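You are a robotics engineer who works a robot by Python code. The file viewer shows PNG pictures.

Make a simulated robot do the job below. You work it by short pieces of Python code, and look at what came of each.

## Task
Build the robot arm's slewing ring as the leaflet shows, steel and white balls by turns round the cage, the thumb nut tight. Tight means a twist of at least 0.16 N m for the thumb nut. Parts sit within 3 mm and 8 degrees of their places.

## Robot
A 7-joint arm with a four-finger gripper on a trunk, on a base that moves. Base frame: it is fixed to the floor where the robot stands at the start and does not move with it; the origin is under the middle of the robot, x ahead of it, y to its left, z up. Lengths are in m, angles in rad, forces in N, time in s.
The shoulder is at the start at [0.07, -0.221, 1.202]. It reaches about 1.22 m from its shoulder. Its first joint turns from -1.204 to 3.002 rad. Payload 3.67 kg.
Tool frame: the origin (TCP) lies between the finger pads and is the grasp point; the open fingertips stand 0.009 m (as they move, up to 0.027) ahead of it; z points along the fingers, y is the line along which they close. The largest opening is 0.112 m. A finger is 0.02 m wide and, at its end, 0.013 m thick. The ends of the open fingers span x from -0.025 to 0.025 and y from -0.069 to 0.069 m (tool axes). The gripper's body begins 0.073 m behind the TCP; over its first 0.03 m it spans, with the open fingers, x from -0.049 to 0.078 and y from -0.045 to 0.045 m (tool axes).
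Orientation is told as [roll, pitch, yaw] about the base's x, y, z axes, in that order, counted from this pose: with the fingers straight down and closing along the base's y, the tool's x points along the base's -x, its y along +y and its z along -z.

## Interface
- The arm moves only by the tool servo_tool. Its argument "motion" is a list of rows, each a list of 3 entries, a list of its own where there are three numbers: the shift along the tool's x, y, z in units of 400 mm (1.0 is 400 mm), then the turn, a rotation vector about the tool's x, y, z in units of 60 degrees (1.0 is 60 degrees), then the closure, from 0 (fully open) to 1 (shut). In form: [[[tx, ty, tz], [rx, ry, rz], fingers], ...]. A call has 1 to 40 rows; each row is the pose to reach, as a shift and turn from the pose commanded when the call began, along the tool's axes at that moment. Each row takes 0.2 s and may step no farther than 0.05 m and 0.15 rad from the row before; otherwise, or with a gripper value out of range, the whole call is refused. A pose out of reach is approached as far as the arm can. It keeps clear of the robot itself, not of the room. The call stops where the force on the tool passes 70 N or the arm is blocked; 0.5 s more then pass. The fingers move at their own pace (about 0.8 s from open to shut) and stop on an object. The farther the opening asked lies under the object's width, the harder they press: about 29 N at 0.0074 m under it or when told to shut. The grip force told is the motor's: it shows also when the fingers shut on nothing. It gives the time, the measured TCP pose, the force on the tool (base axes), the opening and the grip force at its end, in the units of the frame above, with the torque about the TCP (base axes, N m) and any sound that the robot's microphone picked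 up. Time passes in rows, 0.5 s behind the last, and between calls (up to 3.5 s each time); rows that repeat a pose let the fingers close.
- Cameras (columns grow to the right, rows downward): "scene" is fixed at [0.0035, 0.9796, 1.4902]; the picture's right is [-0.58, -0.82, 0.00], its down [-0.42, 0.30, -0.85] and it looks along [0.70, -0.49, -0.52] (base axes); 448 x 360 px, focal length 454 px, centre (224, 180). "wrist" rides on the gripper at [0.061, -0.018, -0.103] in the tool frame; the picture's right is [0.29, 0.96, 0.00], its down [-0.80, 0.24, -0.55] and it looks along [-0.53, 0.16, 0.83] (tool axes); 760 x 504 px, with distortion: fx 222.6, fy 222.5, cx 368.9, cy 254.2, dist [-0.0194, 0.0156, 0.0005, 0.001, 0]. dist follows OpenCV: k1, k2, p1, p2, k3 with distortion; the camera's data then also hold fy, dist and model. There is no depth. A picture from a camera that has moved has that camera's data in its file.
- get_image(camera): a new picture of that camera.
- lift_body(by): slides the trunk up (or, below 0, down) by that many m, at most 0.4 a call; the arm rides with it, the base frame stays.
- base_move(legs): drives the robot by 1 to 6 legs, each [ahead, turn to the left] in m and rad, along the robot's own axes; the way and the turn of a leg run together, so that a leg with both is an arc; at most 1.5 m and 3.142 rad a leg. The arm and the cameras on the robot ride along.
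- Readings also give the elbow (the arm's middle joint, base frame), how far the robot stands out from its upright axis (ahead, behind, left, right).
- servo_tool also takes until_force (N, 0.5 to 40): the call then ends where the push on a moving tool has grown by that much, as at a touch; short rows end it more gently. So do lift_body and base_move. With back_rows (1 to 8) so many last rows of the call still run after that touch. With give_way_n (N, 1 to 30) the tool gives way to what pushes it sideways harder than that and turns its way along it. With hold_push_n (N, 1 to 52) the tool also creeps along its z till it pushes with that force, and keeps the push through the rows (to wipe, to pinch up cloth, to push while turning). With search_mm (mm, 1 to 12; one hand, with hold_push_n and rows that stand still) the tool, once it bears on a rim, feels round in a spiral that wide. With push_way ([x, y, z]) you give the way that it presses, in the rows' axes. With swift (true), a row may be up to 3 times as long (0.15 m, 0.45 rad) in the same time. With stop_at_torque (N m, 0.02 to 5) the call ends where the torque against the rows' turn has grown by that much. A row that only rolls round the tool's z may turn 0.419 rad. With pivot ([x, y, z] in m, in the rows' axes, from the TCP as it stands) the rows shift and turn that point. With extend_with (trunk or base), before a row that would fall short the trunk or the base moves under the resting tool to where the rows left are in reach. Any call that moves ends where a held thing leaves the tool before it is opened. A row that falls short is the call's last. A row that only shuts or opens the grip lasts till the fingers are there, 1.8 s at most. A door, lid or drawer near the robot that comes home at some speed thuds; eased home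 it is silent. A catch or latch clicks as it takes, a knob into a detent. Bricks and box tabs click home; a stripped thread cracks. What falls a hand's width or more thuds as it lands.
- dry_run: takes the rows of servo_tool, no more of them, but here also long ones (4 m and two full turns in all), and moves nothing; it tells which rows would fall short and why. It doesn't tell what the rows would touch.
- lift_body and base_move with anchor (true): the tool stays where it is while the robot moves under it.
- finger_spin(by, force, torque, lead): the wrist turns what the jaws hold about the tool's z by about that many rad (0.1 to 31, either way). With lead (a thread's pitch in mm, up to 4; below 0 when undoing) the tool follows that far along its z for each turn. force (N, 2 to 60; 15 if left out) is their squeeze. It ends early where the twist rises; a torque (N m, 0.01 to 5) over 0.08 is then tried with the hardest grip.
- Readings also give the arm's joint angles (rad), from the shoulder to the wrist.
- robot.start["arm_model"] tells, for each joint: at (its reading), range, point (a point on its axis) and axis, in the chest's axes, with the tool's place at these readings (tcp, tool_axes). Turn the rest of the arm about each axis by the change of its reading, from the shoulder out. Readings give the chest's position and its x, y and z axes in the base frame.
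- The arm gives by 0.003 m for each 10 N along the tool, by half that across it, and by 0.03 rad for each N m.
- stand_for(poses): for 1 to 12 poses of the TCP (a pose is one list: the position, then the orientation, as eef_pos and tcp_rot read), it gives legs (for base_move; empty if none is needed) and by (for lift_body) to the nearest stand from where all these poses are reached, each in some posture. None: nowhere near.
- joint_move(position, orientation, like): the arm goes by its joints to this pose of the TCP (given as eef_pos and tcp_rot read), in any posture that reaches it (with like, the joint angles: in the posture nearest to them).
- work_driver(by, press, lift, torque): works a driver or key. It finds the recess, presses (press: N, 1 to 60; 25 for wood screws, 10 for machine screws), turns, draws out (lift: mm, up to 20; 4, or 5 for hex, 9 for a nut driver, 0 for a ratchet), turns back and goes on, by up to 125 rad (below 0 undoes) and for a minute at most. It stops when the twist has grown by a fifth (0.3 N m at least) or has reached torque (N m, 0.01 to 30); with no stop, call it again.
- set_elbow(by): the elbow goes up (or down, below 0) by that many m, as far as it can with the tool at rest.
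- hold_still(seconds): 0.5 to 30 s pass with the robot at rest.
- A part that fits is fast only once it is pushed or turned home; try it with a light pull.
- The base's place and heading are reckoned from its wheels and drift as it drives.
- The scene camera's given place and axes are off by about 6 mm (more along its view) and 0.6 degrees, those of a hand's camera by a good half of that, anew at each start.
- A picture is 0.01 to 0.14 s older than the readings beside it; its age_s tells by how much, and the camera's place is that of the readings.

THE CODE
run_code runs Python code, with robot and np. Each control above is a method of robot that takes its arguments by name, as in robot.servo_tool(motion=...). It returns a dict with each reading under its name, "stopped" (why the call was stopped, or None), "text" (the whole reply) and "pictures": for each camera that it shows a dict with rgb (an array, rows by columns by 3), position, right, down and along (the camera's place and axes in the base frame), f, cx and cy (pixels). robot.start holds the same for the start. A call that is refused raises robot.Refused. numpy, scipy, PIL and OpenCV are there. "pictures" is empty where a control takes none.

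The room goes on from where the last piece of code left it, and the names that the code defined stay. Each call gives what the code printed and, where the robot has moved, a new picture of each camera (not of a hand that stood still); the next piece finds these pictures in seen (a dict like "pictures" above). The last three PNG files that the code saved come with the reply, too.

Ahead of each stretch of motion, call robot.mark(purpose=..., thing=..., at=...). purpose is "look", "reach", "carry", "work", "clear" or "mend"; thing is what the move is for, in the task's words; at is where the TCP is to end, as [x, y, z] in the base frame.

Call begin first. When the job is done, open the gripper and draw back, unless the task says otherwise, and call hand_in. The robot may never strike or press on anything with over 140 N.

Request:
begin()

```text
The code runs in /workdir/runs/start0.
time: 0.0
eef_pos: [0.4915, 0.2187, 1.2181]
tcp_rot: [0.0, -0.001, -0.002]
wrist_force: [-0.3, 0.9, 0.3]
ft_torque: [-0.02, 0.0, -0.04]
finger_gap: 0.112
gripper_force: 0.0
joint angles: [2.253, 0.134, 1.407, 1.869, 2.215, 1.342, -1.539]
elbow: [0.4779, -0.2568, 1.5235]
trunk travel left (down, up): [-0.65, 0.19]
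robot x, y, heading: [0.0013, -0.0009, -0.004]
stands out: [0.577, 0.28, 0.3, 0.33]
chest position: [-0.0002, 0.0006, 1.2015]
chest axes: [[1.0, 0.0, -0.0002], [0.0, 1.0, 0.0001], [0.0002, -0.0001, 1.0]]
at 0 s; pictures: scene, wrist
```

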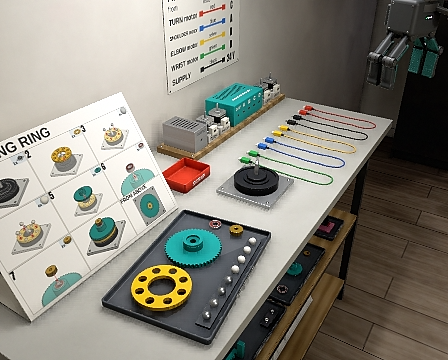

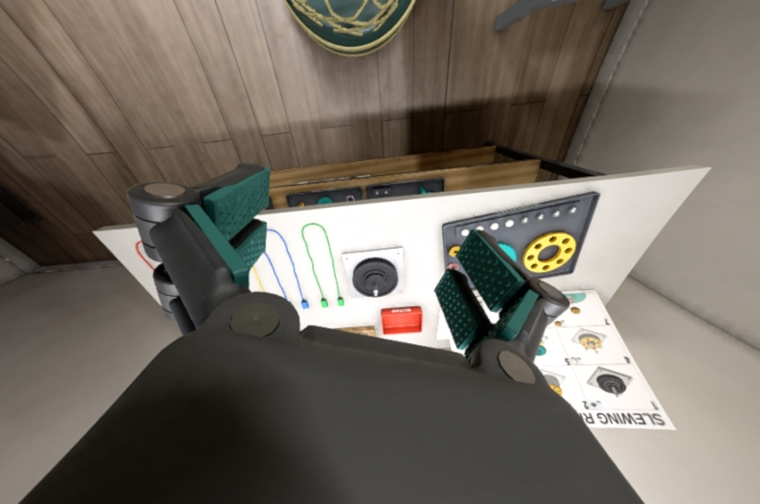

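```python
import numpy as np, cv2
from PIL import Image
s=robot.start
for k,v in s.items():
    if k!='pictures': print(k, v)
for c,p in s['pictures'].items():
    print(c,{k:(v if k!='rgb' else v.shape) for k,v in p.items()})
def up(img,box,k,name):
    x0,y0,x1,y1=box
    Image.fromarray(img[y0:y1,x0:x1]).resize(((x1-x0)*k,(y1-y0)*k),Image.LANCZOS).save(name)
up(s['pictures']['scene']['rgb'],(0,90,190,330),5,'a.png')
up(s['pictures']['scene']['rgb'],(90,140,310,350),5,'b.png')
up(s['pictures']['wrist']['rgb'],(320,170,700,450),3,'c.png')
```

```text
stopped None
text time: 0.0
eef_pos: [0.4915, 0.2187, 1.2181]
tcp_rot: [0.0, -0.001, -0.002]
wrist_force: [-0.3, 0.9, 0.3]
ft_torque: [-0.02, 0.0, -0.04]
finger_gap: 0.112
gripper_force: 0.0
joint angles: [2.253, 0.134, 1.407, 1.869, 2.215, 1.342, -1.539]
elbow: [0.4779, -0.2568, 1.5235]
trunk travel left (down, up): [-0.65, 0.19]
robot x, y, heading: [0.0013, -0.0009, -0.004]
stands out: [0.577, 0.28, 0.3, 0.33]
chest position: [-0.0002, 0.0006, 1.2015]
chest axes: [[1.0, 0.0, -0.0002], [0.0, 1.0, 0.0001], [0.0002, -0.0001, 1.0]]
time 0.0
eef_pos [0.4915, 0.2187, 1.2181]
tcp_rot [0.0, -0.001, -0.002]
wrist_force [-0.3, 0.9, 0.3]
ft_torque [-0.02, 0.0, -0.04]
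finger_gap 0.112
gripper_force 0.0
joint angles [2.253, 0.134, 1.407, 1.869, 2.215, 1.342, -1.539]
elbow [0.4779, -0.2568, 1.5235]
trunk travel left (down, up) [-0.65, 0.19]
robot x, y, heading [0.0013, -0.0009, -0.004]
stands out [0.577, 0.28, 0.3, 0.33]
chest position [-0.0002, 0.0006, 1.2015]
chest axes [[1.0, 0.0, -0.0002], [0.0, 1.0, 0.0001], [0.0002, -0.0001, 1.0]]
arm_model {'at': [2.25339, 0.13369, 1.40604, 1.86995, 2.2143, 1.34198, -1.53973], 'range': [[-1.15192, 2.96706], [-0.40143, 2.56563], [-2.56563, 2.56563], [0.03491, 2.51327], [-2.86234, 2.86234], [-2.00713, 2.00713], [-3.00197, 3.00197]], 'point': [[0.0698, -0.136, 0.0001], [0.0698, -0.2213, 0.0001], [0.1897, -0.2421, 0.0977], [0.4771, -0.2548, 0.3237], [0.5016, -0.0994, 0.3102], [0.4917, 0.2184, 0.2362], [0.4917, 0.2183, 0.1812]], 'axis': [[0.0, -1.0, 0.0001], [0.631, -0.0001, -0.7758], [0.7689, -0.1331, 0.6254], [-0.6055, 0.1627, 0.7791], [-0.0303, 0.9735, -0.2268], [-0.9995, -0.0311, -0.0001], [0.0001, 0.0, -1.0]], 'slides': [False, False, False, False, False, False, False], 'tcp': [0.4917, 0.2183, 0.0147], 'tool_axes': [[-1.0, 0.0, -0.0001], [0.0, 1.0, 0.0], [0.0001, 0.0, -1.0]]}
scene {'position': array([0.0035, 0.9796, 1.4902]), 'right': array([-0.5757, -0.8177,  0.    ]), 'down': array([-0.4243,  0.2987, -0.8549]), 'along': array([ 0.699 , -0.4921, -0.5189]), 'f': 453.5, 'cx': 224.0, 'cy': 180.0, 'age_s': 0.1, 'rgb': (360, 448, 3)}
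wrist {'position': array([0.4305, 0.1986, 1.3196]), 'right': array([-2.904e-01,  9.569e-01, -4.000e-04]), 'down': array([0.7967, 0.242 , 0.5538]), 'along': array([ 0.53  ,  0.1605, -0.8327]), 'f': 222.6, 'cx': 368.9, 'cy': 254.2, 'fy': 222.5, 'dist': array([-0.0194,  0.0156,  0.0005,  0.001 ,  0.    ]), 'model': 'radial', 'age_s': 0.023, 'rgb': (504, 760, 3)}
at 0 s; pictures: a.png, b.png, c.png
```

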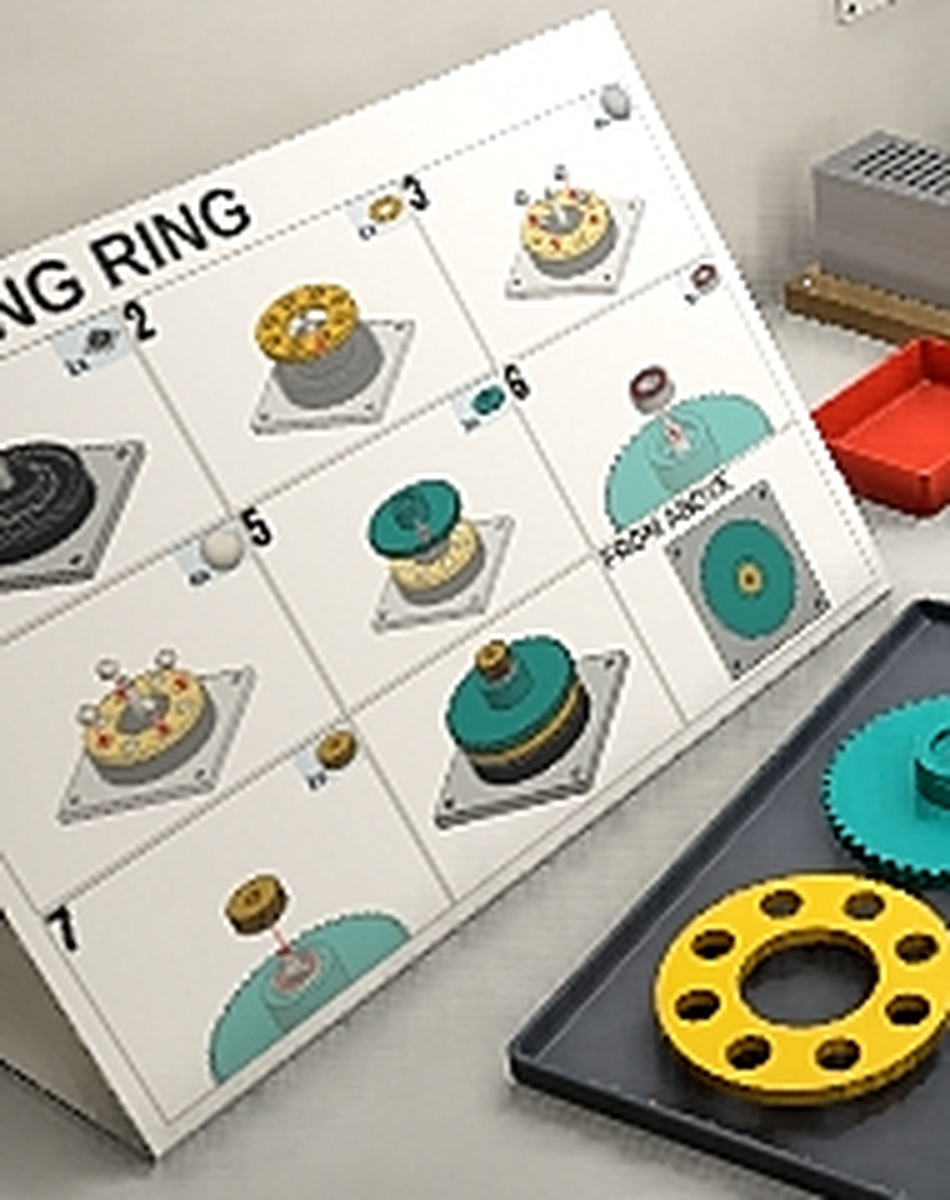

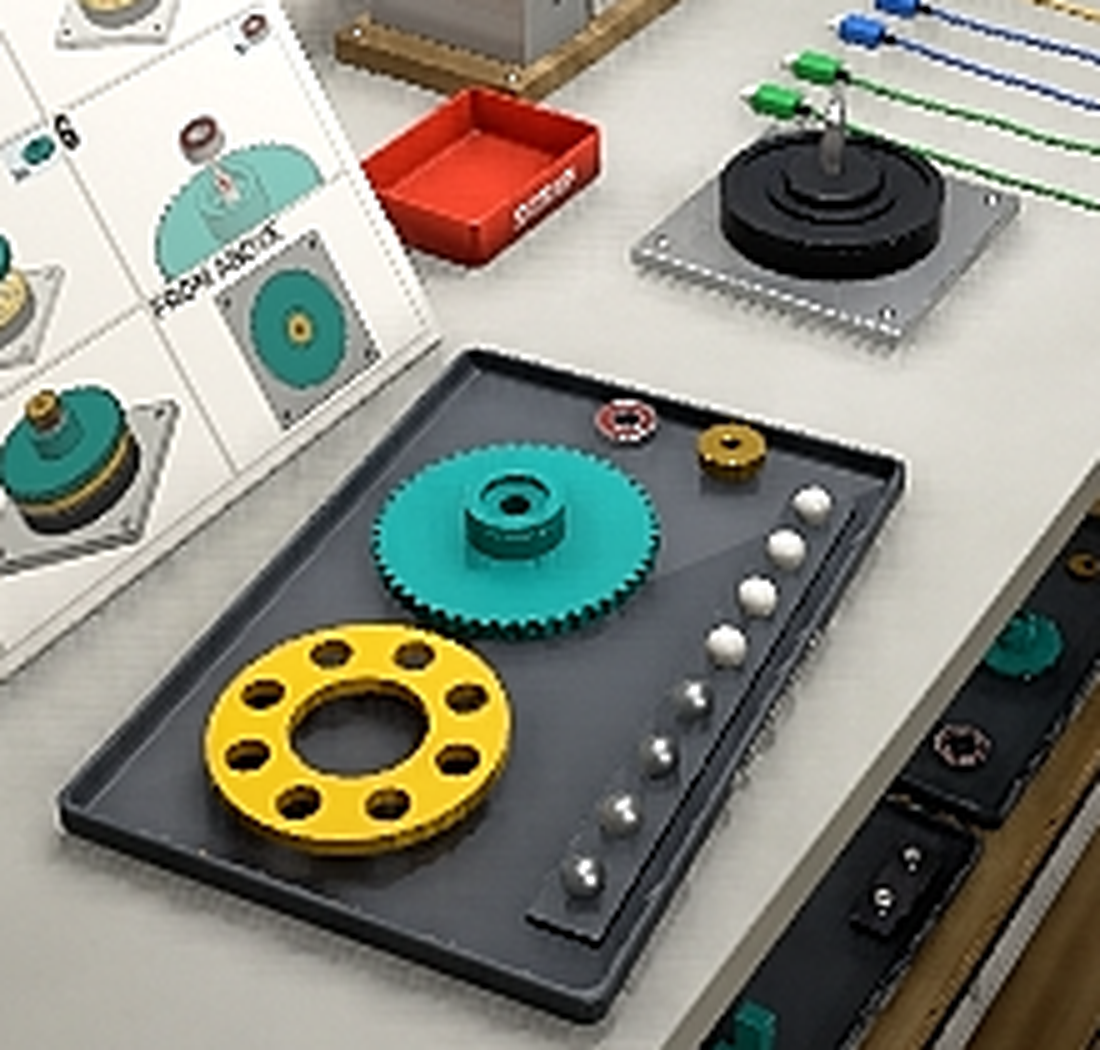

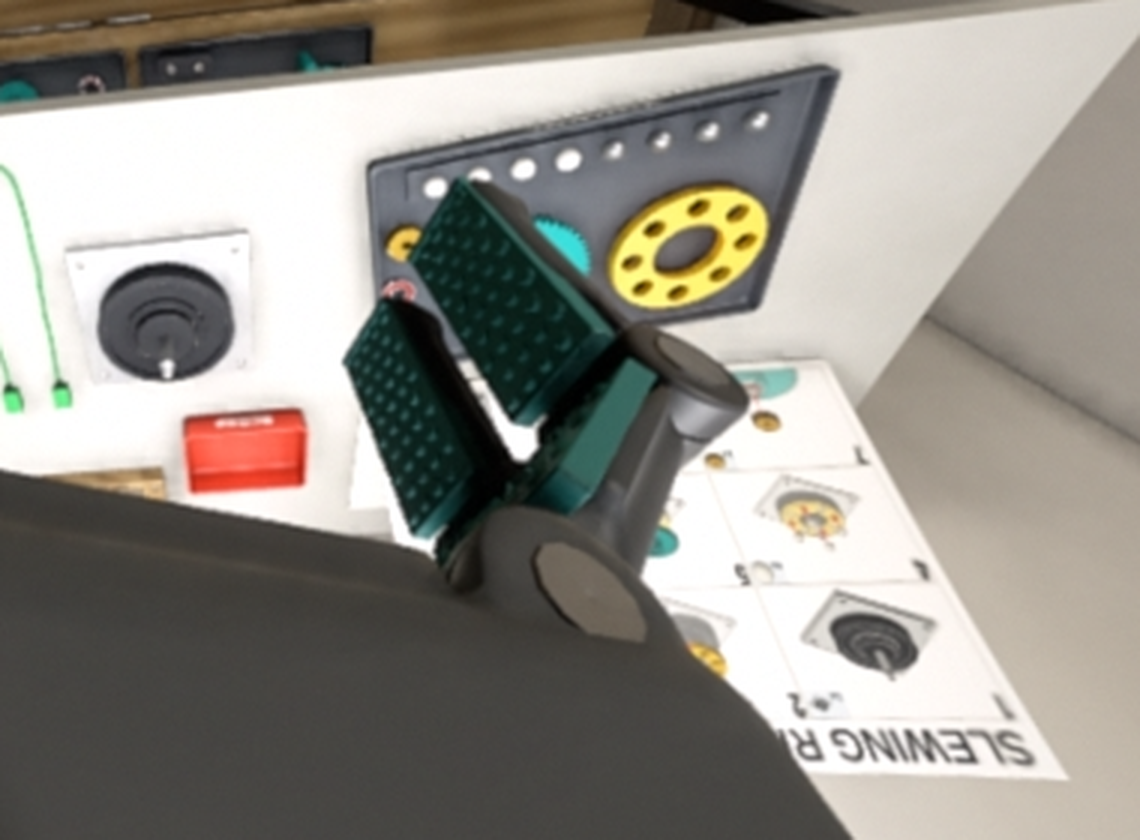

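```python
from scipy.spatial.transform import Rotation as Rot
from scipy.optimize import least_squares
def grab(cam,n=6):
    ims=[]
    for i in range(n):
        r=robot.get_image(camera=cam); p=r['pictures'][cam]; ims.append(p['rgb'].astype(float))
    p=dict(p); p['rgb']=np.clip(np.mean(ims,0)+.5,0,255).astype(np.uint8); p['std']=np.std(ims,0).mean()
    p['r']={k:v for k,v in r.items() if k!='pictures'}
    return p
def Rc(p): 
    R=np.array([p['right'],p['down'],p['along']],float).T
    u,_,vt=np.linalg.svd(R); return u@vt
def Kd(p):
    K=np.array([[p['f'],0,p['cx']],[0,p.get('fy',p['f']),p['cy']],[0,0,1.]]); d=np.array(p.get('dist',np.zeros(5)),float)
    return K,d
def proj(p,X):
    X=np.atleast_2d(np.array(X,float)); Y=(X-p['position'])@Rc(p); K,d=Kd(p)
    uv,_=cv2.projectPoints(Y.reshape(-1,1,3),np.zeros(3),np.zeros(3),K,d); return uv.reshape(-1,2)
def ray(p,uv):
    K,d=Kd(p); n=cv2.undistortPointsIter(np.array(uv,float).reshape(-1,1,2),K,d,None,None,(3,50,1e-9)).reshape(-1,2)
    v=np.c_[n,np.ones(len(n))]@Rc(p).T; return v/np.linalg.norm(v,axis=1)[:,None]
def onz(p,uv,z):
    v=ray(p,uv); t=(z-p['position'][2])/v[:,2]; return p['position']+v*t[:,None]
def tri(obs):
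    A=np.zeros((3,3)); b=np.zeros(3)
    for p,uv in obs:
        v=ray(p,uv)[0]; M=np.eye(3)-np.outer(v,v); A+=M; b+=M@p['position']
    X=np.linalg.solve(A,b)
    return X,[np.round(proj(p,X)[0]-uv,2) for p,uv in obs]
S0=grab('scene',12); W0=grab('wrist',12)
print(S0['std'],W0['std'],W0['r']['time'])
def upg(img,box,k,name,step=10,marks=None):
    x0,y0,x1,y1=box
    im=np.array(Image.fromarray(img[y0:y1,x0:x1]).resize(((x1-x0)*k,(y1-y0)*k),Image.BICUBIC)).copy()
    if step:
      for x in range((x0//step+1)*step,x1,step):
        X=int((x-x0+.5)*k); cv2.line(im,(X,0),(X,8),(255,0,0),1); cv2.putText(im,str(x),(X-12,20),0,.4,(255,0,0),1)
      for y in range((y0//step+1)*step,y1,step):
        Y=int((y-y0+.5)*k); cv2.line(im,(0,Y),(8,Y),(255,0,0),1); cv2.putText(im,str(y),(10,Y+4),0,.4,(255,0,0),1)
    if marks is not None:
        for u,v in marks: cv2.circle(im,(int(round((u-x0+.5)*k)),int(round((v-y0+.5)*k))),1,(255,0,255),-1)
    Image.fromarray(im).save(name)
upg(S0['rgb'],(205,145,305,220),10,'a.png')
upg(S0['rgb'],(120,205,270,335),8,'b.png')
upg(W0['rgb'],(330,180,610,320),5,'c.png',20)
```

```text
Traceback (most recent call last):
  File "code2", line 32, in <module>
    print(S0['std'],W0['std'],W0['r']['time'])
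                              ~~~~~~~^^^^^^^^
KeyError: 'time'
at 0 s; pictures: none, as the robot has not moved
```

```python
print(S0['std'],W0['std'],W0['r'])
def upg(img,box,k,name,step=10,marks=None):
    x0,y0,x1,y1=box
    im=np.array(Image.fromarray(img[y0:y1,x0:x1]).resize(((x1-x0)*k,(y1-y0)*k),Image.BICUBIC)).copy()
    if step:
      for x in range((x0//step+1)*step,x1,step):
        X=int((x-x0+.5)*k); cv2.line(im,(X,0),(X,8),(255,0,0),1); cv2.putText(im,str(x),(X-12,20),0,.4,(255,0,0),1)
      for y in range((y0//step+1)*step,y1,step):
        Y=int((y-y0+.5)*k); cv2.line(im,(0,Y),(8,Y),(255,0,0),1); cv2.putText(im,str(y),(10,Y+4),0,.4,(255,0,0),1)
    if marks is not None:
        for u,v in marks: cv2.circle(im,(int(round((u-x0+.5)*k)),int(round((v-y0+.5)*k))),1,(255,0,255),-1)
    Image.fromarray(im).save(name)
upg(S0['rgb'],(205,145,305,220),10,'a.png')
upg(S0['rgb'],(120,205,270,335),8,'b.png')
upg(W0['rgb'],(330,180,610,320),5,'c.png',20)
```

```text
0.729558615942113 2.7459834539372854 {'stopped': None, 'text': 'taken', 'taken': ''}
at 0 s; pictures: a.png, b.png, c.png
```

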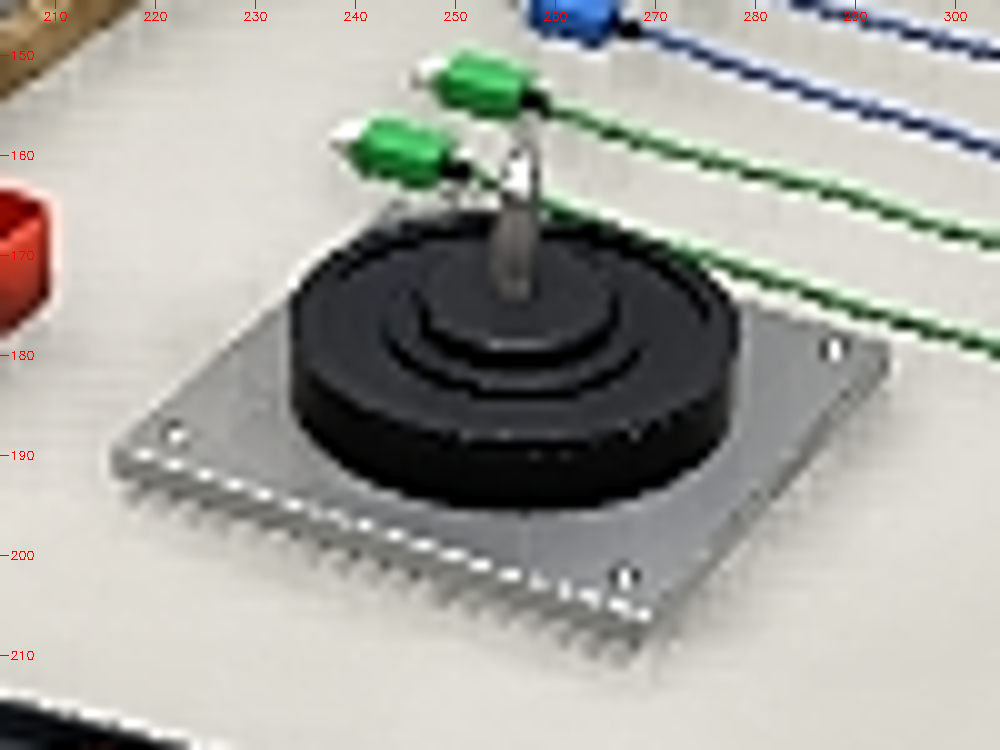

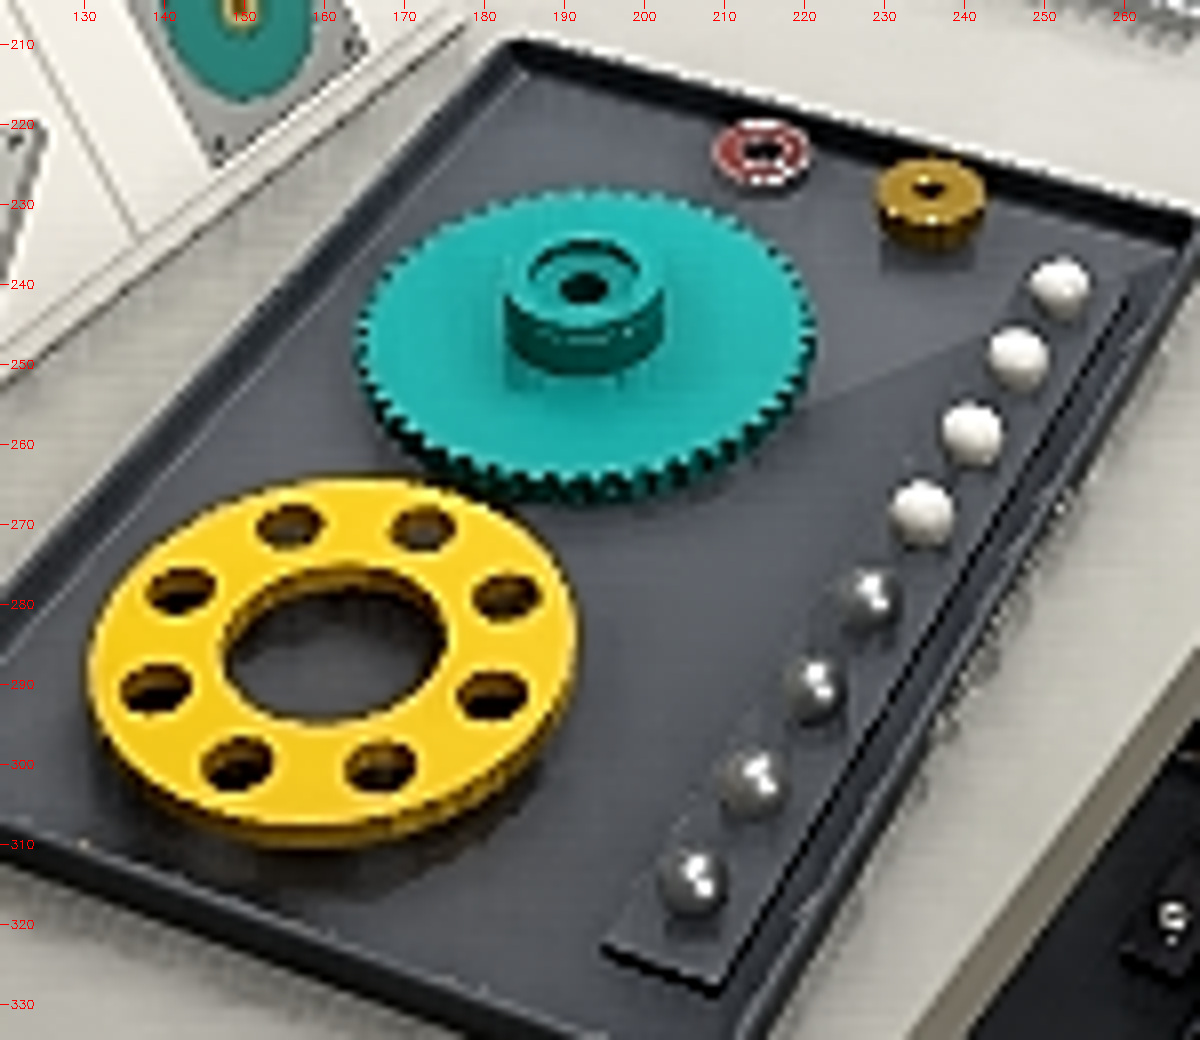

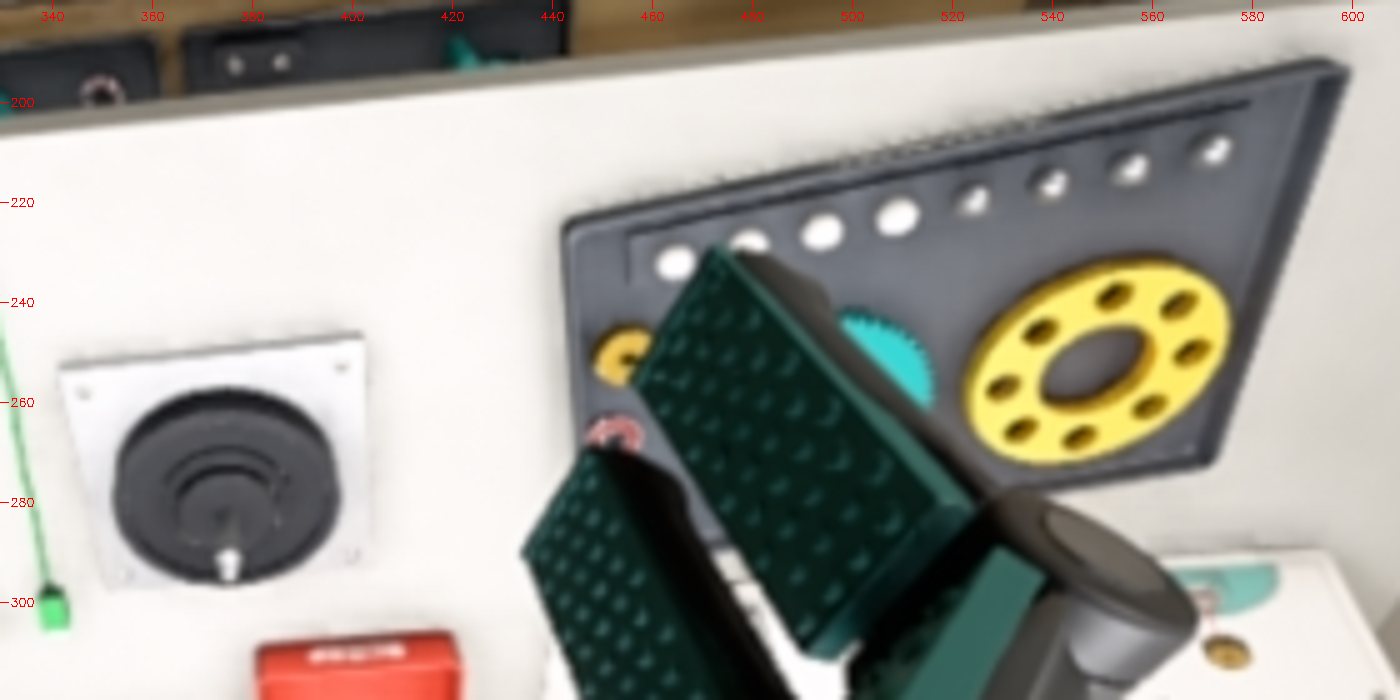

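```python
np.set_printoptions(precision=4,suppress=True,linewidth=160)
def px(X,Y,x0,y0,k): return np.array([x0+X/k-.5,y0+Y/k-.5])
sb=lambda X,Y:px(X,Y,120,205,8); sa=lambda X,Y:px(X,Y,205,145,10); wc=lambda X,Y:px(X,Y,330,180,5)
pairs={'w1':(sb(1060,287),wc(677,262)),'w3':(sb(972,434),wc(822,232)),'w4':(sb(922,514),wc(897,217)),
's1':(sb(871,599),wc(974,201)),'s2':(sb(815,688),wc(1050,184)),'s3':(sb(754,784),wc(1130,168)),'s4':(sb(692,883),wc(1212,151)),
'nut':(sb(930,190),wc(628,360)),'brg':(sb(762,149),wc(614,438)),'cage':(sb(335,645),wc(1097,368)),
'scrA':(sa(176,436),wc(352,553)),'scrB':(sa(626,578),wc(342,367)),'scrC':(sa(835,349),wc(84,392)),'post':(sa(520,150),wc(229,575)),'postb':(sa(512,292),wc(226,515))}
T={}
for k,(a,b) in pairs.items():
    T[k],e=tri([(S0,a),(W0,b)]); print(k,T[k],e)
z=T['cage'][2]
for n,pts in {'cage out':[sb(88,665),sb(578,630),sb(350,476),sb(320,826)],'cage in':[sb(222,655),sb(448,630)],'holes':[sb(290,526),sb(423,528),sb(505,597),sb(493,696),sb(381,767),sb(237,764),sb(156,688),sb(181,590)],'hole':[sb(346,770),sb(417,765)],'gear':[sb(355,345),sb(817,335)],'hub':[sb(505,300),sb(665,300)],'nut':[sb(877,200),sb(985,200)],'brg':[sb(714,152),sb(810,152)],'ball':[sb(890,514),sb(955,514)]}.items():
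    P=onz(S0,pts,z); print(n,P, np.linalg.norm(P[0]-P[1]))
```

```text
w1 [0.5999 0.4823 0.8643] [array([1.09, 1.01]), array([0.09, 1.38])]
w3 [0.5666 0.5377 0.8639] [array([1.02, 0.93]), array([0.06, 1.24])]
w4 [0.5501 0.5659 0.8637] [array([1.01, 0.92]), array([0.05, 1.2 ])]
s1 [0.5331 0.594  0.8637] [array([0.98, 0.89]), array([0.04, 1.14])]
s2 [0.5167 0.6217 0.8629] [array([1.13, 1.02]), array([0.03, 1.29])]
s3 [0.5002 0.6504 0.8626] [array([1.16, 1.05]), array([0.02, 1.3 ])]
s4 [0.4835 0.6783 0.8628] [array([1.23, 1.11]), array([0.  , 1.35])]
nut [0.6542 0.4866 0.8653] [array([0.92, 0.96]), array([0.09, 1.21])]
brg [0.7044 0.5091 0.8576] [array([1.11, 1.3 ]), array([0.12, 1.52])]
cage [0.5912 0.7096 0.866 ] [array([1.17, 1.33]), array([0.13, 1.37])]
scrA [0.8202 0.4079 0.8568] [array([0.87, 1.19]), array([0.07, 1.38])]
scrB [0.7014 0.3559 0.8595] [array([0.65, 0.66]), array([0.06, 0.92])]
scrC [0.7554 0.2374 0.8572] [array([0.74, 0.75]), array([0.08, 1.11])]
post [0.7884 0.3232 0.9301] [array([0.63, 0.88]), array([0.03, 1.18])]
postb [0.7888 0.3228 0.887 ] [array([0.82, 1.03]), array([0.05, 1.35])]
cage out [[0.6236 0.7611 0.866 ]
 [0.5663 0.6594 0.866 ]
 [0.6464 0.678  0.866 ]
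 [0.5469 0.7399 0.866 ]] 0.11668849357408563
cage in [[0.6082 0.7335 0.866 ]
 [0.5844 0.6851 0.866 ]] 0.0539417992531392
holes [[0.6388 0.6991 0.866 ]
 [0.619  0.6723 0.866 ]
 [0.5862 0.6681 0.866 ]
 [0.5593 0.6873 0.866 ]
 [0.5547 0.7199 0.866 ]
 [0.5747 0.7466 0.866 ]
 [0.6074 0.7512 0.866 ]
 [0.6339 0.7316 0.866 ]] 0.03329161557654316
hole [[0.5586 0.7269 0.866 ]
 [0.5505 0.7128 0.866 ]] 0.016285767837061395
gear [[0.6912 0.652  0.866 ]
 [0.6238 0.5491 0.866 ]] 0.12303591501170236
hub [[0.6844 0.6098 0.866 ]
 [0.6595 0.5743 0.866 ]] 0.04330254523704682
nut [[0.6624 0.5016 0.866 ]
 [0.6449 0.4768 0.866 ]] 0.030354249814100065
brg [[0.7075 0.5267 0.866 ]
 [0.6917 0.5042 0.866 ]] 0.027489399257499093
ball [[0.5561 0.574  0.866 ]
 [0.5467 0.5607 0.866 ]] 0.016298948091677326
at 0 s; pictures: none, as the robot has not moved
```

```python
upg(S0['rgb'],(355,0,448,100),10,'a.png')
upg(W0['rgb'],(110,140,600,400),3,'b.png',20)
ang=np.arctan2(*(T['s4']-T['w1'])[[1,0]])-np.pi/2; print(ang)
N=np.array([np.cos(ang),np.sin(ang),0]); TT=np.array([-np.sin(ang),np.cos(ang),0])
nt=lambda X:np.c_[np.atleast_2d(X)@N,np.atleast_2d(X)@TT,np.atleast_2d(X)[:,2]]
for k in T: print(k,nt(T[k]))
sb5=lambda X,Y:px(X,Y,90,140,5)
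for nme,a,b in [('trayFL',sb5(600,1005),wc(1335,62)),('trayFR',sb5(900,462),wc(563,222)),('trayBL',sb5(62,800),wc(1215,467))]:
    X,e=tri([(S0,a),(W0,b)]); print(nme,nt(X),e)
print('edge',nt(onz(W0,[(300,208),(705,167),(95,231)],0.85)))
poses=[[*(T['cage']+[0,0,0.01]),0,0,ang],[*T['s4'],0,0,ang],[*T['s4'],0,0,ang-1.57],[*T['postb'],0,0,ang],[*(T['post']+[0,0,.1]),0,0,ang-1.57]]
print(robot.stand_for(poses=[[float(x) for x in p] for p in poses]))
AM=s['arm_model']
def fk(q):
    R=np.eye(3); t=np.zeros(3); el=None
    for i in range(7):
        a=np.array(AM['axis'][i]); a=a/np.linalg.norm(a); p=np.array(AM['point'][i])
        if i==3: el=R@p+t
        Ri=Rot.from_rotvec(a*(q[i]-AM['at'][i])).as_matrix()
        t=R@(p-Ri@p)+t; R=R@Ri
    return R@np.array(AM['tcp'])+t, R@np.array(AM['tool_axes']).T, el
R0=np.diag([-1.,1,-1])
def Rt(rpy): return Rot.from_euler('xyz',rpy).as_matrix()@R0
def ik(P,R,q0):
    lo,hi=np.array(AM['range']).T
    def f(q):
        p,r,_=fk(q); return np.r_[(p-P),0.3*Rot.from_matrix(r@R.T).as_rotvec(),0.002*(q-q0)]
    r=least_squares(f,np.clip(q0,lo+.06,hi-.06),bounds=(lo+.05,hi-.05)); return r.x,np.linalg.norm(r.fun[:6])
for ah,tu in [(0.2,0.6),(0.22,0.75)]:
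    B=np.array([ah/tu*np.sin(tu),ah/tu*(1-np.cos(tu)),1.2015]); Rb=Rot.from_euler('z',tu).as_matrix(); print(ah,tu,nt(B))
    for p in poses:
        q,e=ik(Rb.T@(np.array(p[:3])-B),Rb.T@Rt(p[3:]),np.array(AM['at'])); print(np.round(q,2),round(e,4),Rb@fk(q)[2]+B)
```

```text
0.5360417425956618
w1 [[0.7621 0.1083 0.8643]]
w3 [[0.7617 0.1729 0.8639]]
w4 [[0.762  0.2056 0.8637]]
s1 [[0.7617 0.2384 0.8637]]
s2 [[0.7618 0.2706 0.8629]]
s3 [[0.7622 0.3037 0.8626]]
s4 [[0.7621 0.3362 0.8628]]
nut [[0.811  0.0842 0.8653]]
brg [[0.8657 0.0779 0.8576]]
cage [[0.8707 0.3082 0.866 ]]
scrA [[ 0.9135 -0.0682  0.8568]]
scrB [[ 0.7848 -0.0522  0.8595]]
scrC [[ 0.7707 -0.1817  0.8572]]
post [[ 0.8429 -0.1248  0.9301]]
postb [[ 0.843  -0.1253  0.887 ]]
trayFL [[0.7343 0.3797 0.8573]] [array([1.3, 1.1]), array([-0.08,  1.38])]
trayFR [[0.7358 0.0596 0.8587]] [array([2.26, 1.9 ]), array([0.22, 2.86])]
trayBL [[0.9546 0.3825 0.8628]] [array([0.95, 1.23]), array([0.17, 1.1 ])]
edge [[ 0.6176 -0.2438  0.85  ]
 [ 0.7321  0.56    0.85  ]
 [ 0.5558 -0.7368  0.85  ]]
{'stopped': None, 'text': 'legs: [[0.0, 0.983], [0.2704, 0.0], [0.0, -0.983]]\nby: 0.0', 'legs': [[0.0, 0.983], [0.2704, 0.0], [0.0, -0.983]], 'by': 0.0, 'pictures': {}}
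0.2 0.6 [[ 0.1916 -0.0461  1.2015]]
[ 1.78 -0.15  1.08  1.33  1.93  1.13 -1.73] 0.0 [0.722  0.2893 1.2923]
[ 1.83 -0.22  1.07  1.5   1.9   1.05 -1.51] 0.0 [0.6926 0.3098 1.3127]
[ 2.03 -0.35  0.86  1.5   2.24  0.83 -0.09] 0.0 [0.6186 0.3327 1.3909]
[ 1.94  0.64  0.91  2.03  1.67  1.06 -1.82] 0.0 [ 0.8738 -0.0916  1.3382]
[ 2.31  0.56  0.75  2.04  2.03  1.02 -0.42] 0.0 [ 0.8049 -0.0947  1.49  ]
0.22 0.75 [[ 0.2121 -0.0345  1.2015]]
[ 1.82  0.04  1.03  1.52  1.89  1.08 -1.6 ] 0.0 [0.7681 0.3178 1.314 ]
[ 1.86 -0.05  1.03  1.66  1.85  1.01 -1.38] 0.0 [0.7316 0.3471 1.3302]
[ 2.19 -0.35  0.65  1.66  2.53  0.62 -0.19] 0.0 [0.5666 0.387  1.4584]
[ 1.99  0.88  0.85  2.16  1.58  1.11 -1.75] 0.0 [ 0.9055 -0.0916  1.3237]
[ 2.33  0.85  0.76  2.18  1.88  1.16 -0.29] 0.0 [ 0.8617 -0.1165  1.4334]
at 0 s; pictures: scene, wrist, a.png, b.png
```

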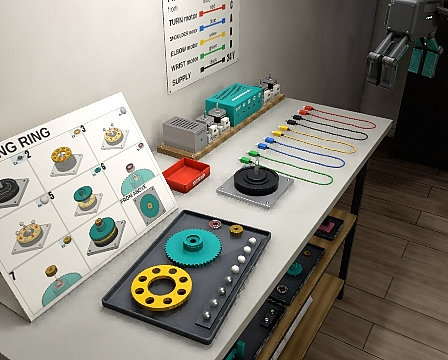

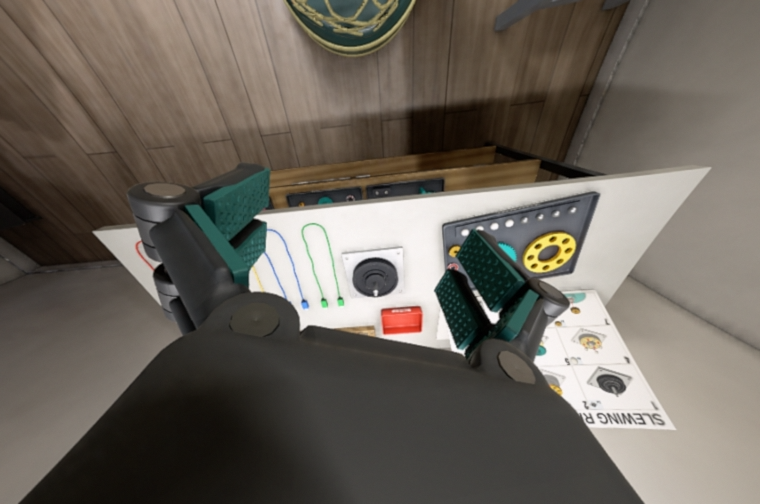

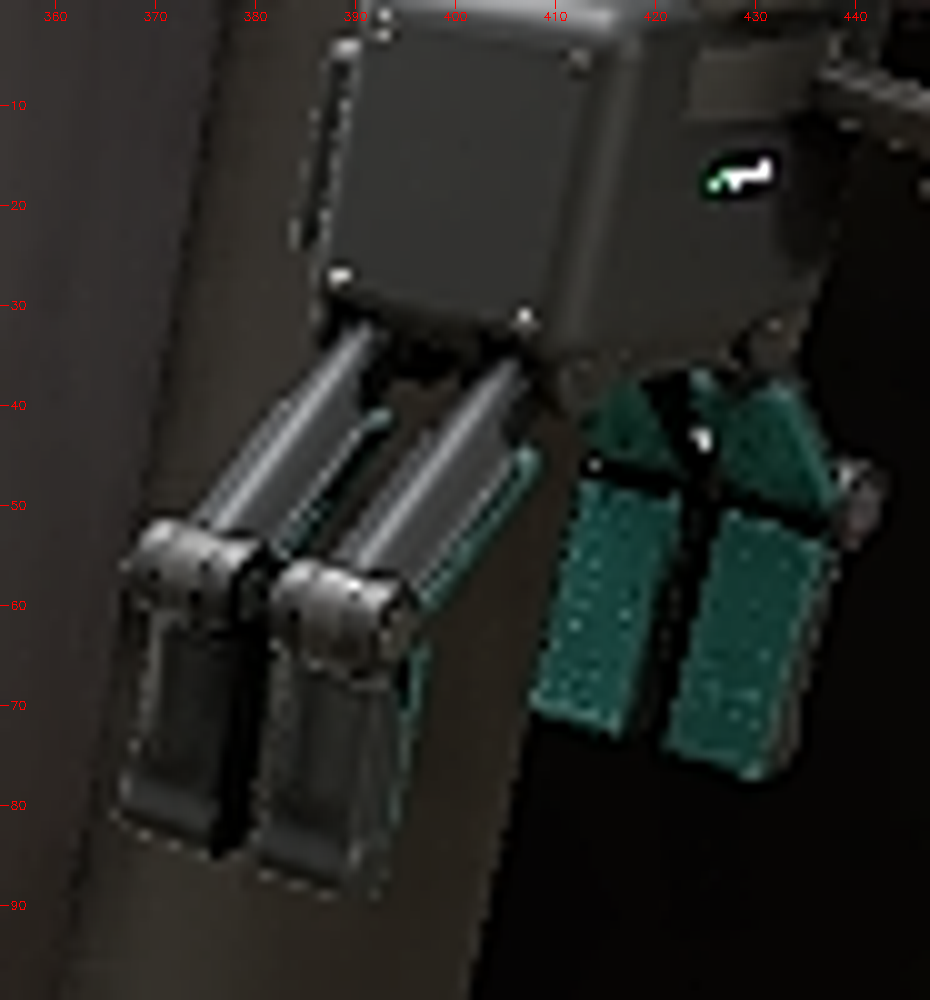

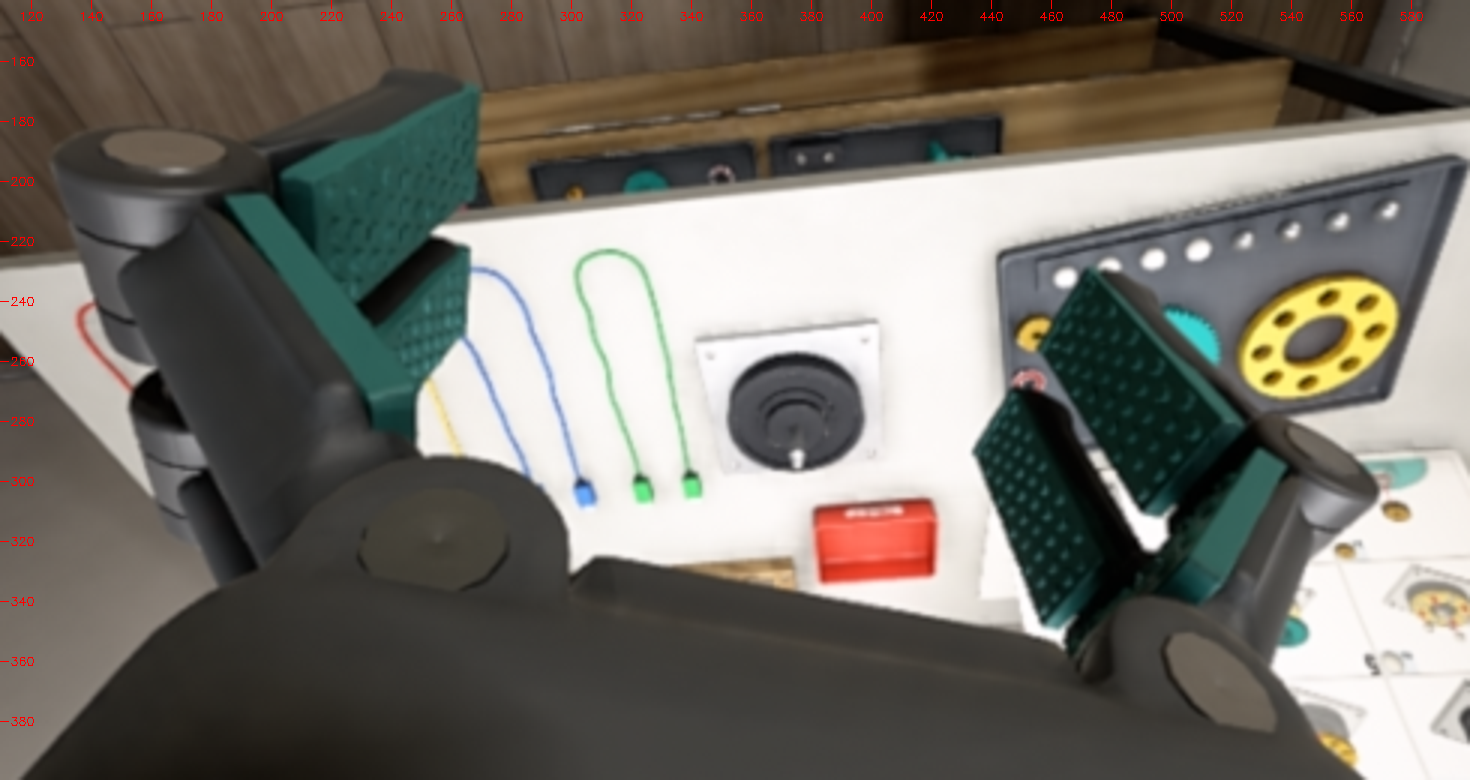

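```python
P0=np.array(s['eef_pos']); Rr=Rt(s['tcp_rot'])
print(Rr.T@(W0['position']-P0)); print(Rr.T@Rc(W0))
camT=dict(W0); camT['position']=np.array([0.061,-0.018,-0.103]); M=Rr.T@Rc(W0); camT['right'],camT['down'],camT['along']=M.T
def ony(p,uv,y):
    v=ray(p,uv); t=(y-p['position'][1])/v[:,1]; return p['position']+v*t[:,None]
wb=lambda X,Y:px(X,Y,110,140,3)
print(ony(camT,[wb(1090,268),wb(1042,352),wb(1018,390),wb(974,452),wb(1226,430),wb(1146,512),wb(1048,626)],0.056))
print(ony(camT,[wb(480,88),wb(476,200),wb(470,248),wb(466,332),wb(300,182)],-0.056))
upg(W0['rgb'],(420,215,540,365),8,'a.png')
upg(W0['rgb'],(180,150,290,290),8,'b.png')
# leaflet
src=np.float32([px(605,10,0,90,5),px(890,595,0,90,5),px(155,1160,0,90,5),px(-245,480,0,90,5)])
H=cv2.getPerspectiveTransform(src,np.float32([[1300,0],[1300,1000],[0,1000],[0,0]]))
Image.fromarray(cv2.warpPerspective(S0['rgb'],H,(1300,1000),flags=cv2.INTER_CUBIC)).save('c.png')
```

```text
[ 0.0609 -0.0202 -0.1016]
[[ 0.2923 -0.7968 -0.5289]
 [ 0.9563  0.2436  0.1616]
 [ 0.0001 -0.553   0.8332]]
[[ 0.0227  0.056   0.0111]
 [ 0.0034  0.056   0.0097]
 [-0.0068  0.056   0.0097]
 [-0.0269  0.056   0.0113]
 [ 0.0225  0.056  -0.0356]
 [ 0.005   0.056  -0.0347]
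 [-0.0239  0.056  -0.035 ]]
[[ 0.024  -0.056   0.0067]
 [ 0.0041 -0.056   0.0079]
 [-0.0047 -0.056   0.0063]
 [-0.0237 -0.056   0.0067]
 [ 0.0258 -0.056  -0.0405]]
at 0 s; pictures: a.png, b.png, c.png
```

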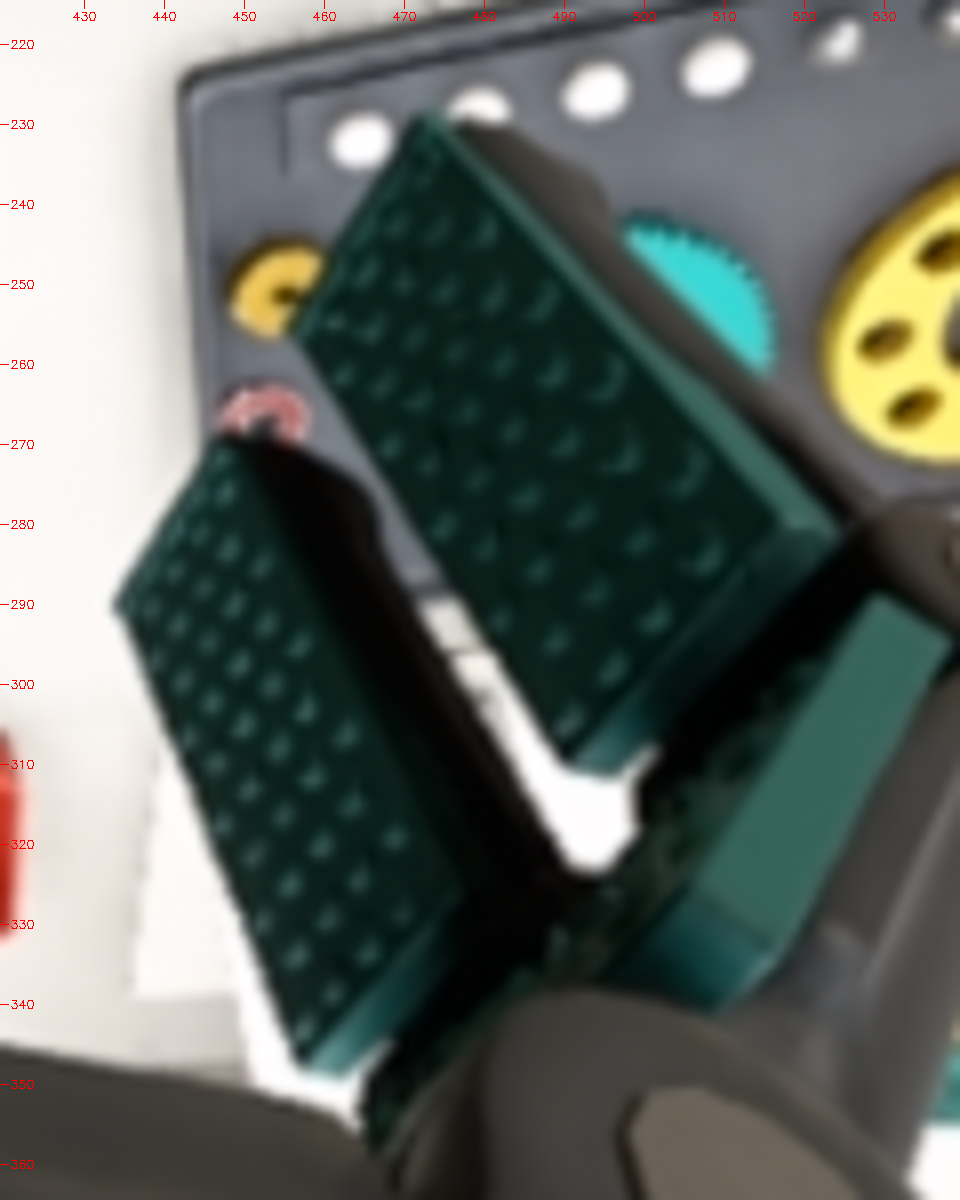

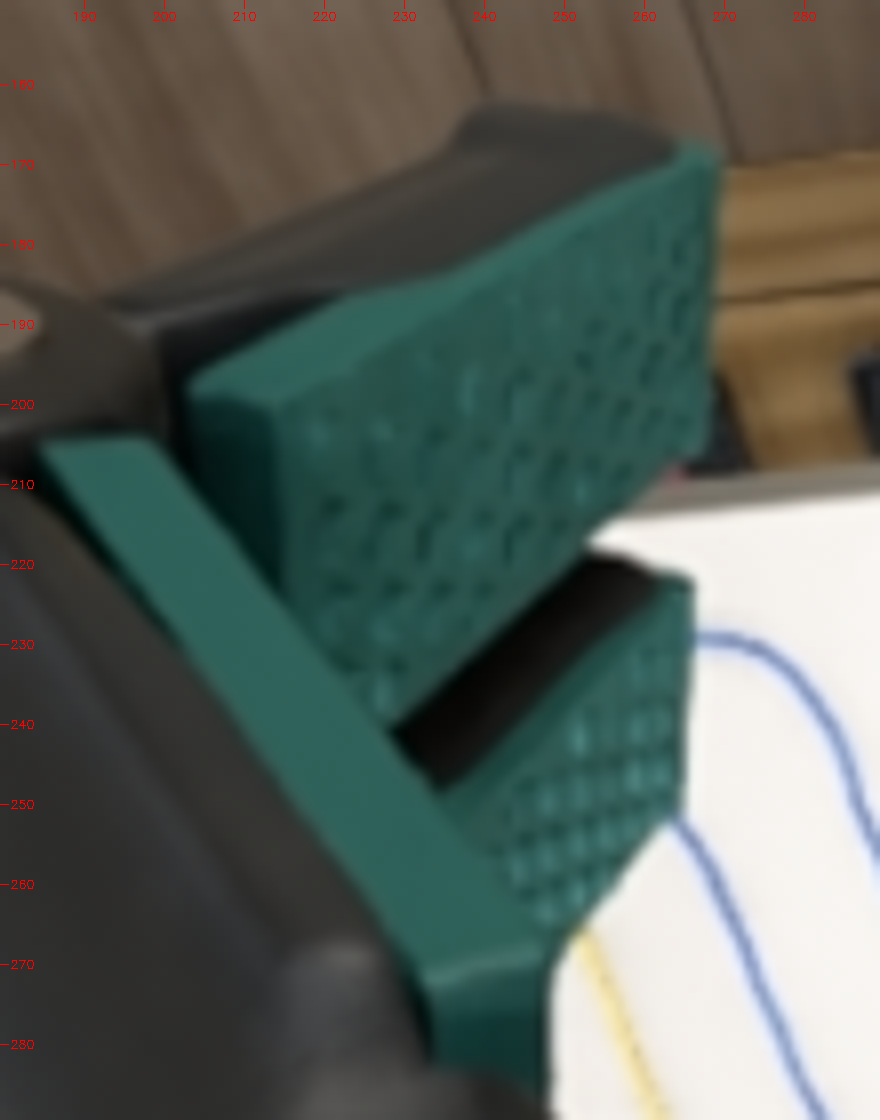

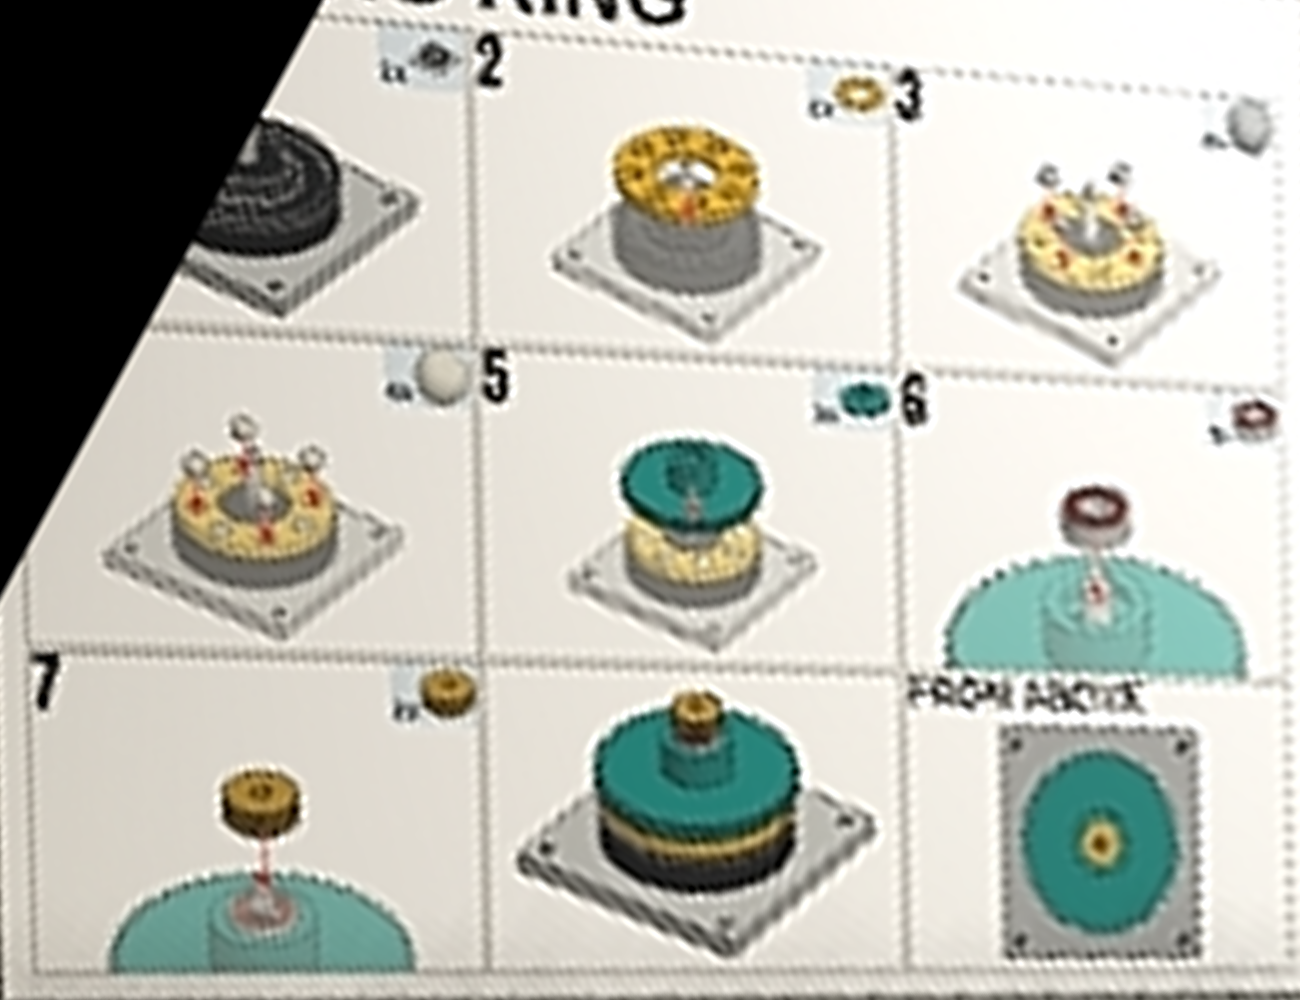

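```python
robot.mark(purpose='reach',thing='cage',at=[0.55,0.685,0.87])
r=robot.base_move(legs=[[0.21,0.76]])
print(r['text']); print(r['pictures'].keys())
```

```text
time: 2.9
eef_pos: [0.394, 0.573, 1.2163]
tcp_rot: [0.0, 0.0, 0.765]
wrist_force: [0.3, -0.3, 0.3]
ft_torque: [0.01, 0.0, -0.01]
finger_gap: 0.112
gripper_force: 0.0
joint angles: [2.253, 0.133, 1.407, 1.871, 2.215, 1.342, -1.539]
elbow: [0.7108, 0.2245, 1.5237]
trunk travel left (down, up): [-0.65, 0.19]
robot x, y, heading: [0.1922, 0.0767, 0.76]
stands out: [0.577, 0.28, 0.3, 0.331]
chest position: [0.1896, 0.0751, 1.2024]
chest axes: [[0.7216, 0.6923, 0.0001], [-0.6923, 0.7216, 0.0004], [0.0002, -0.0004, 1.0]]
dict_keys([])
at 3 s; pictures: scene, wrist
```

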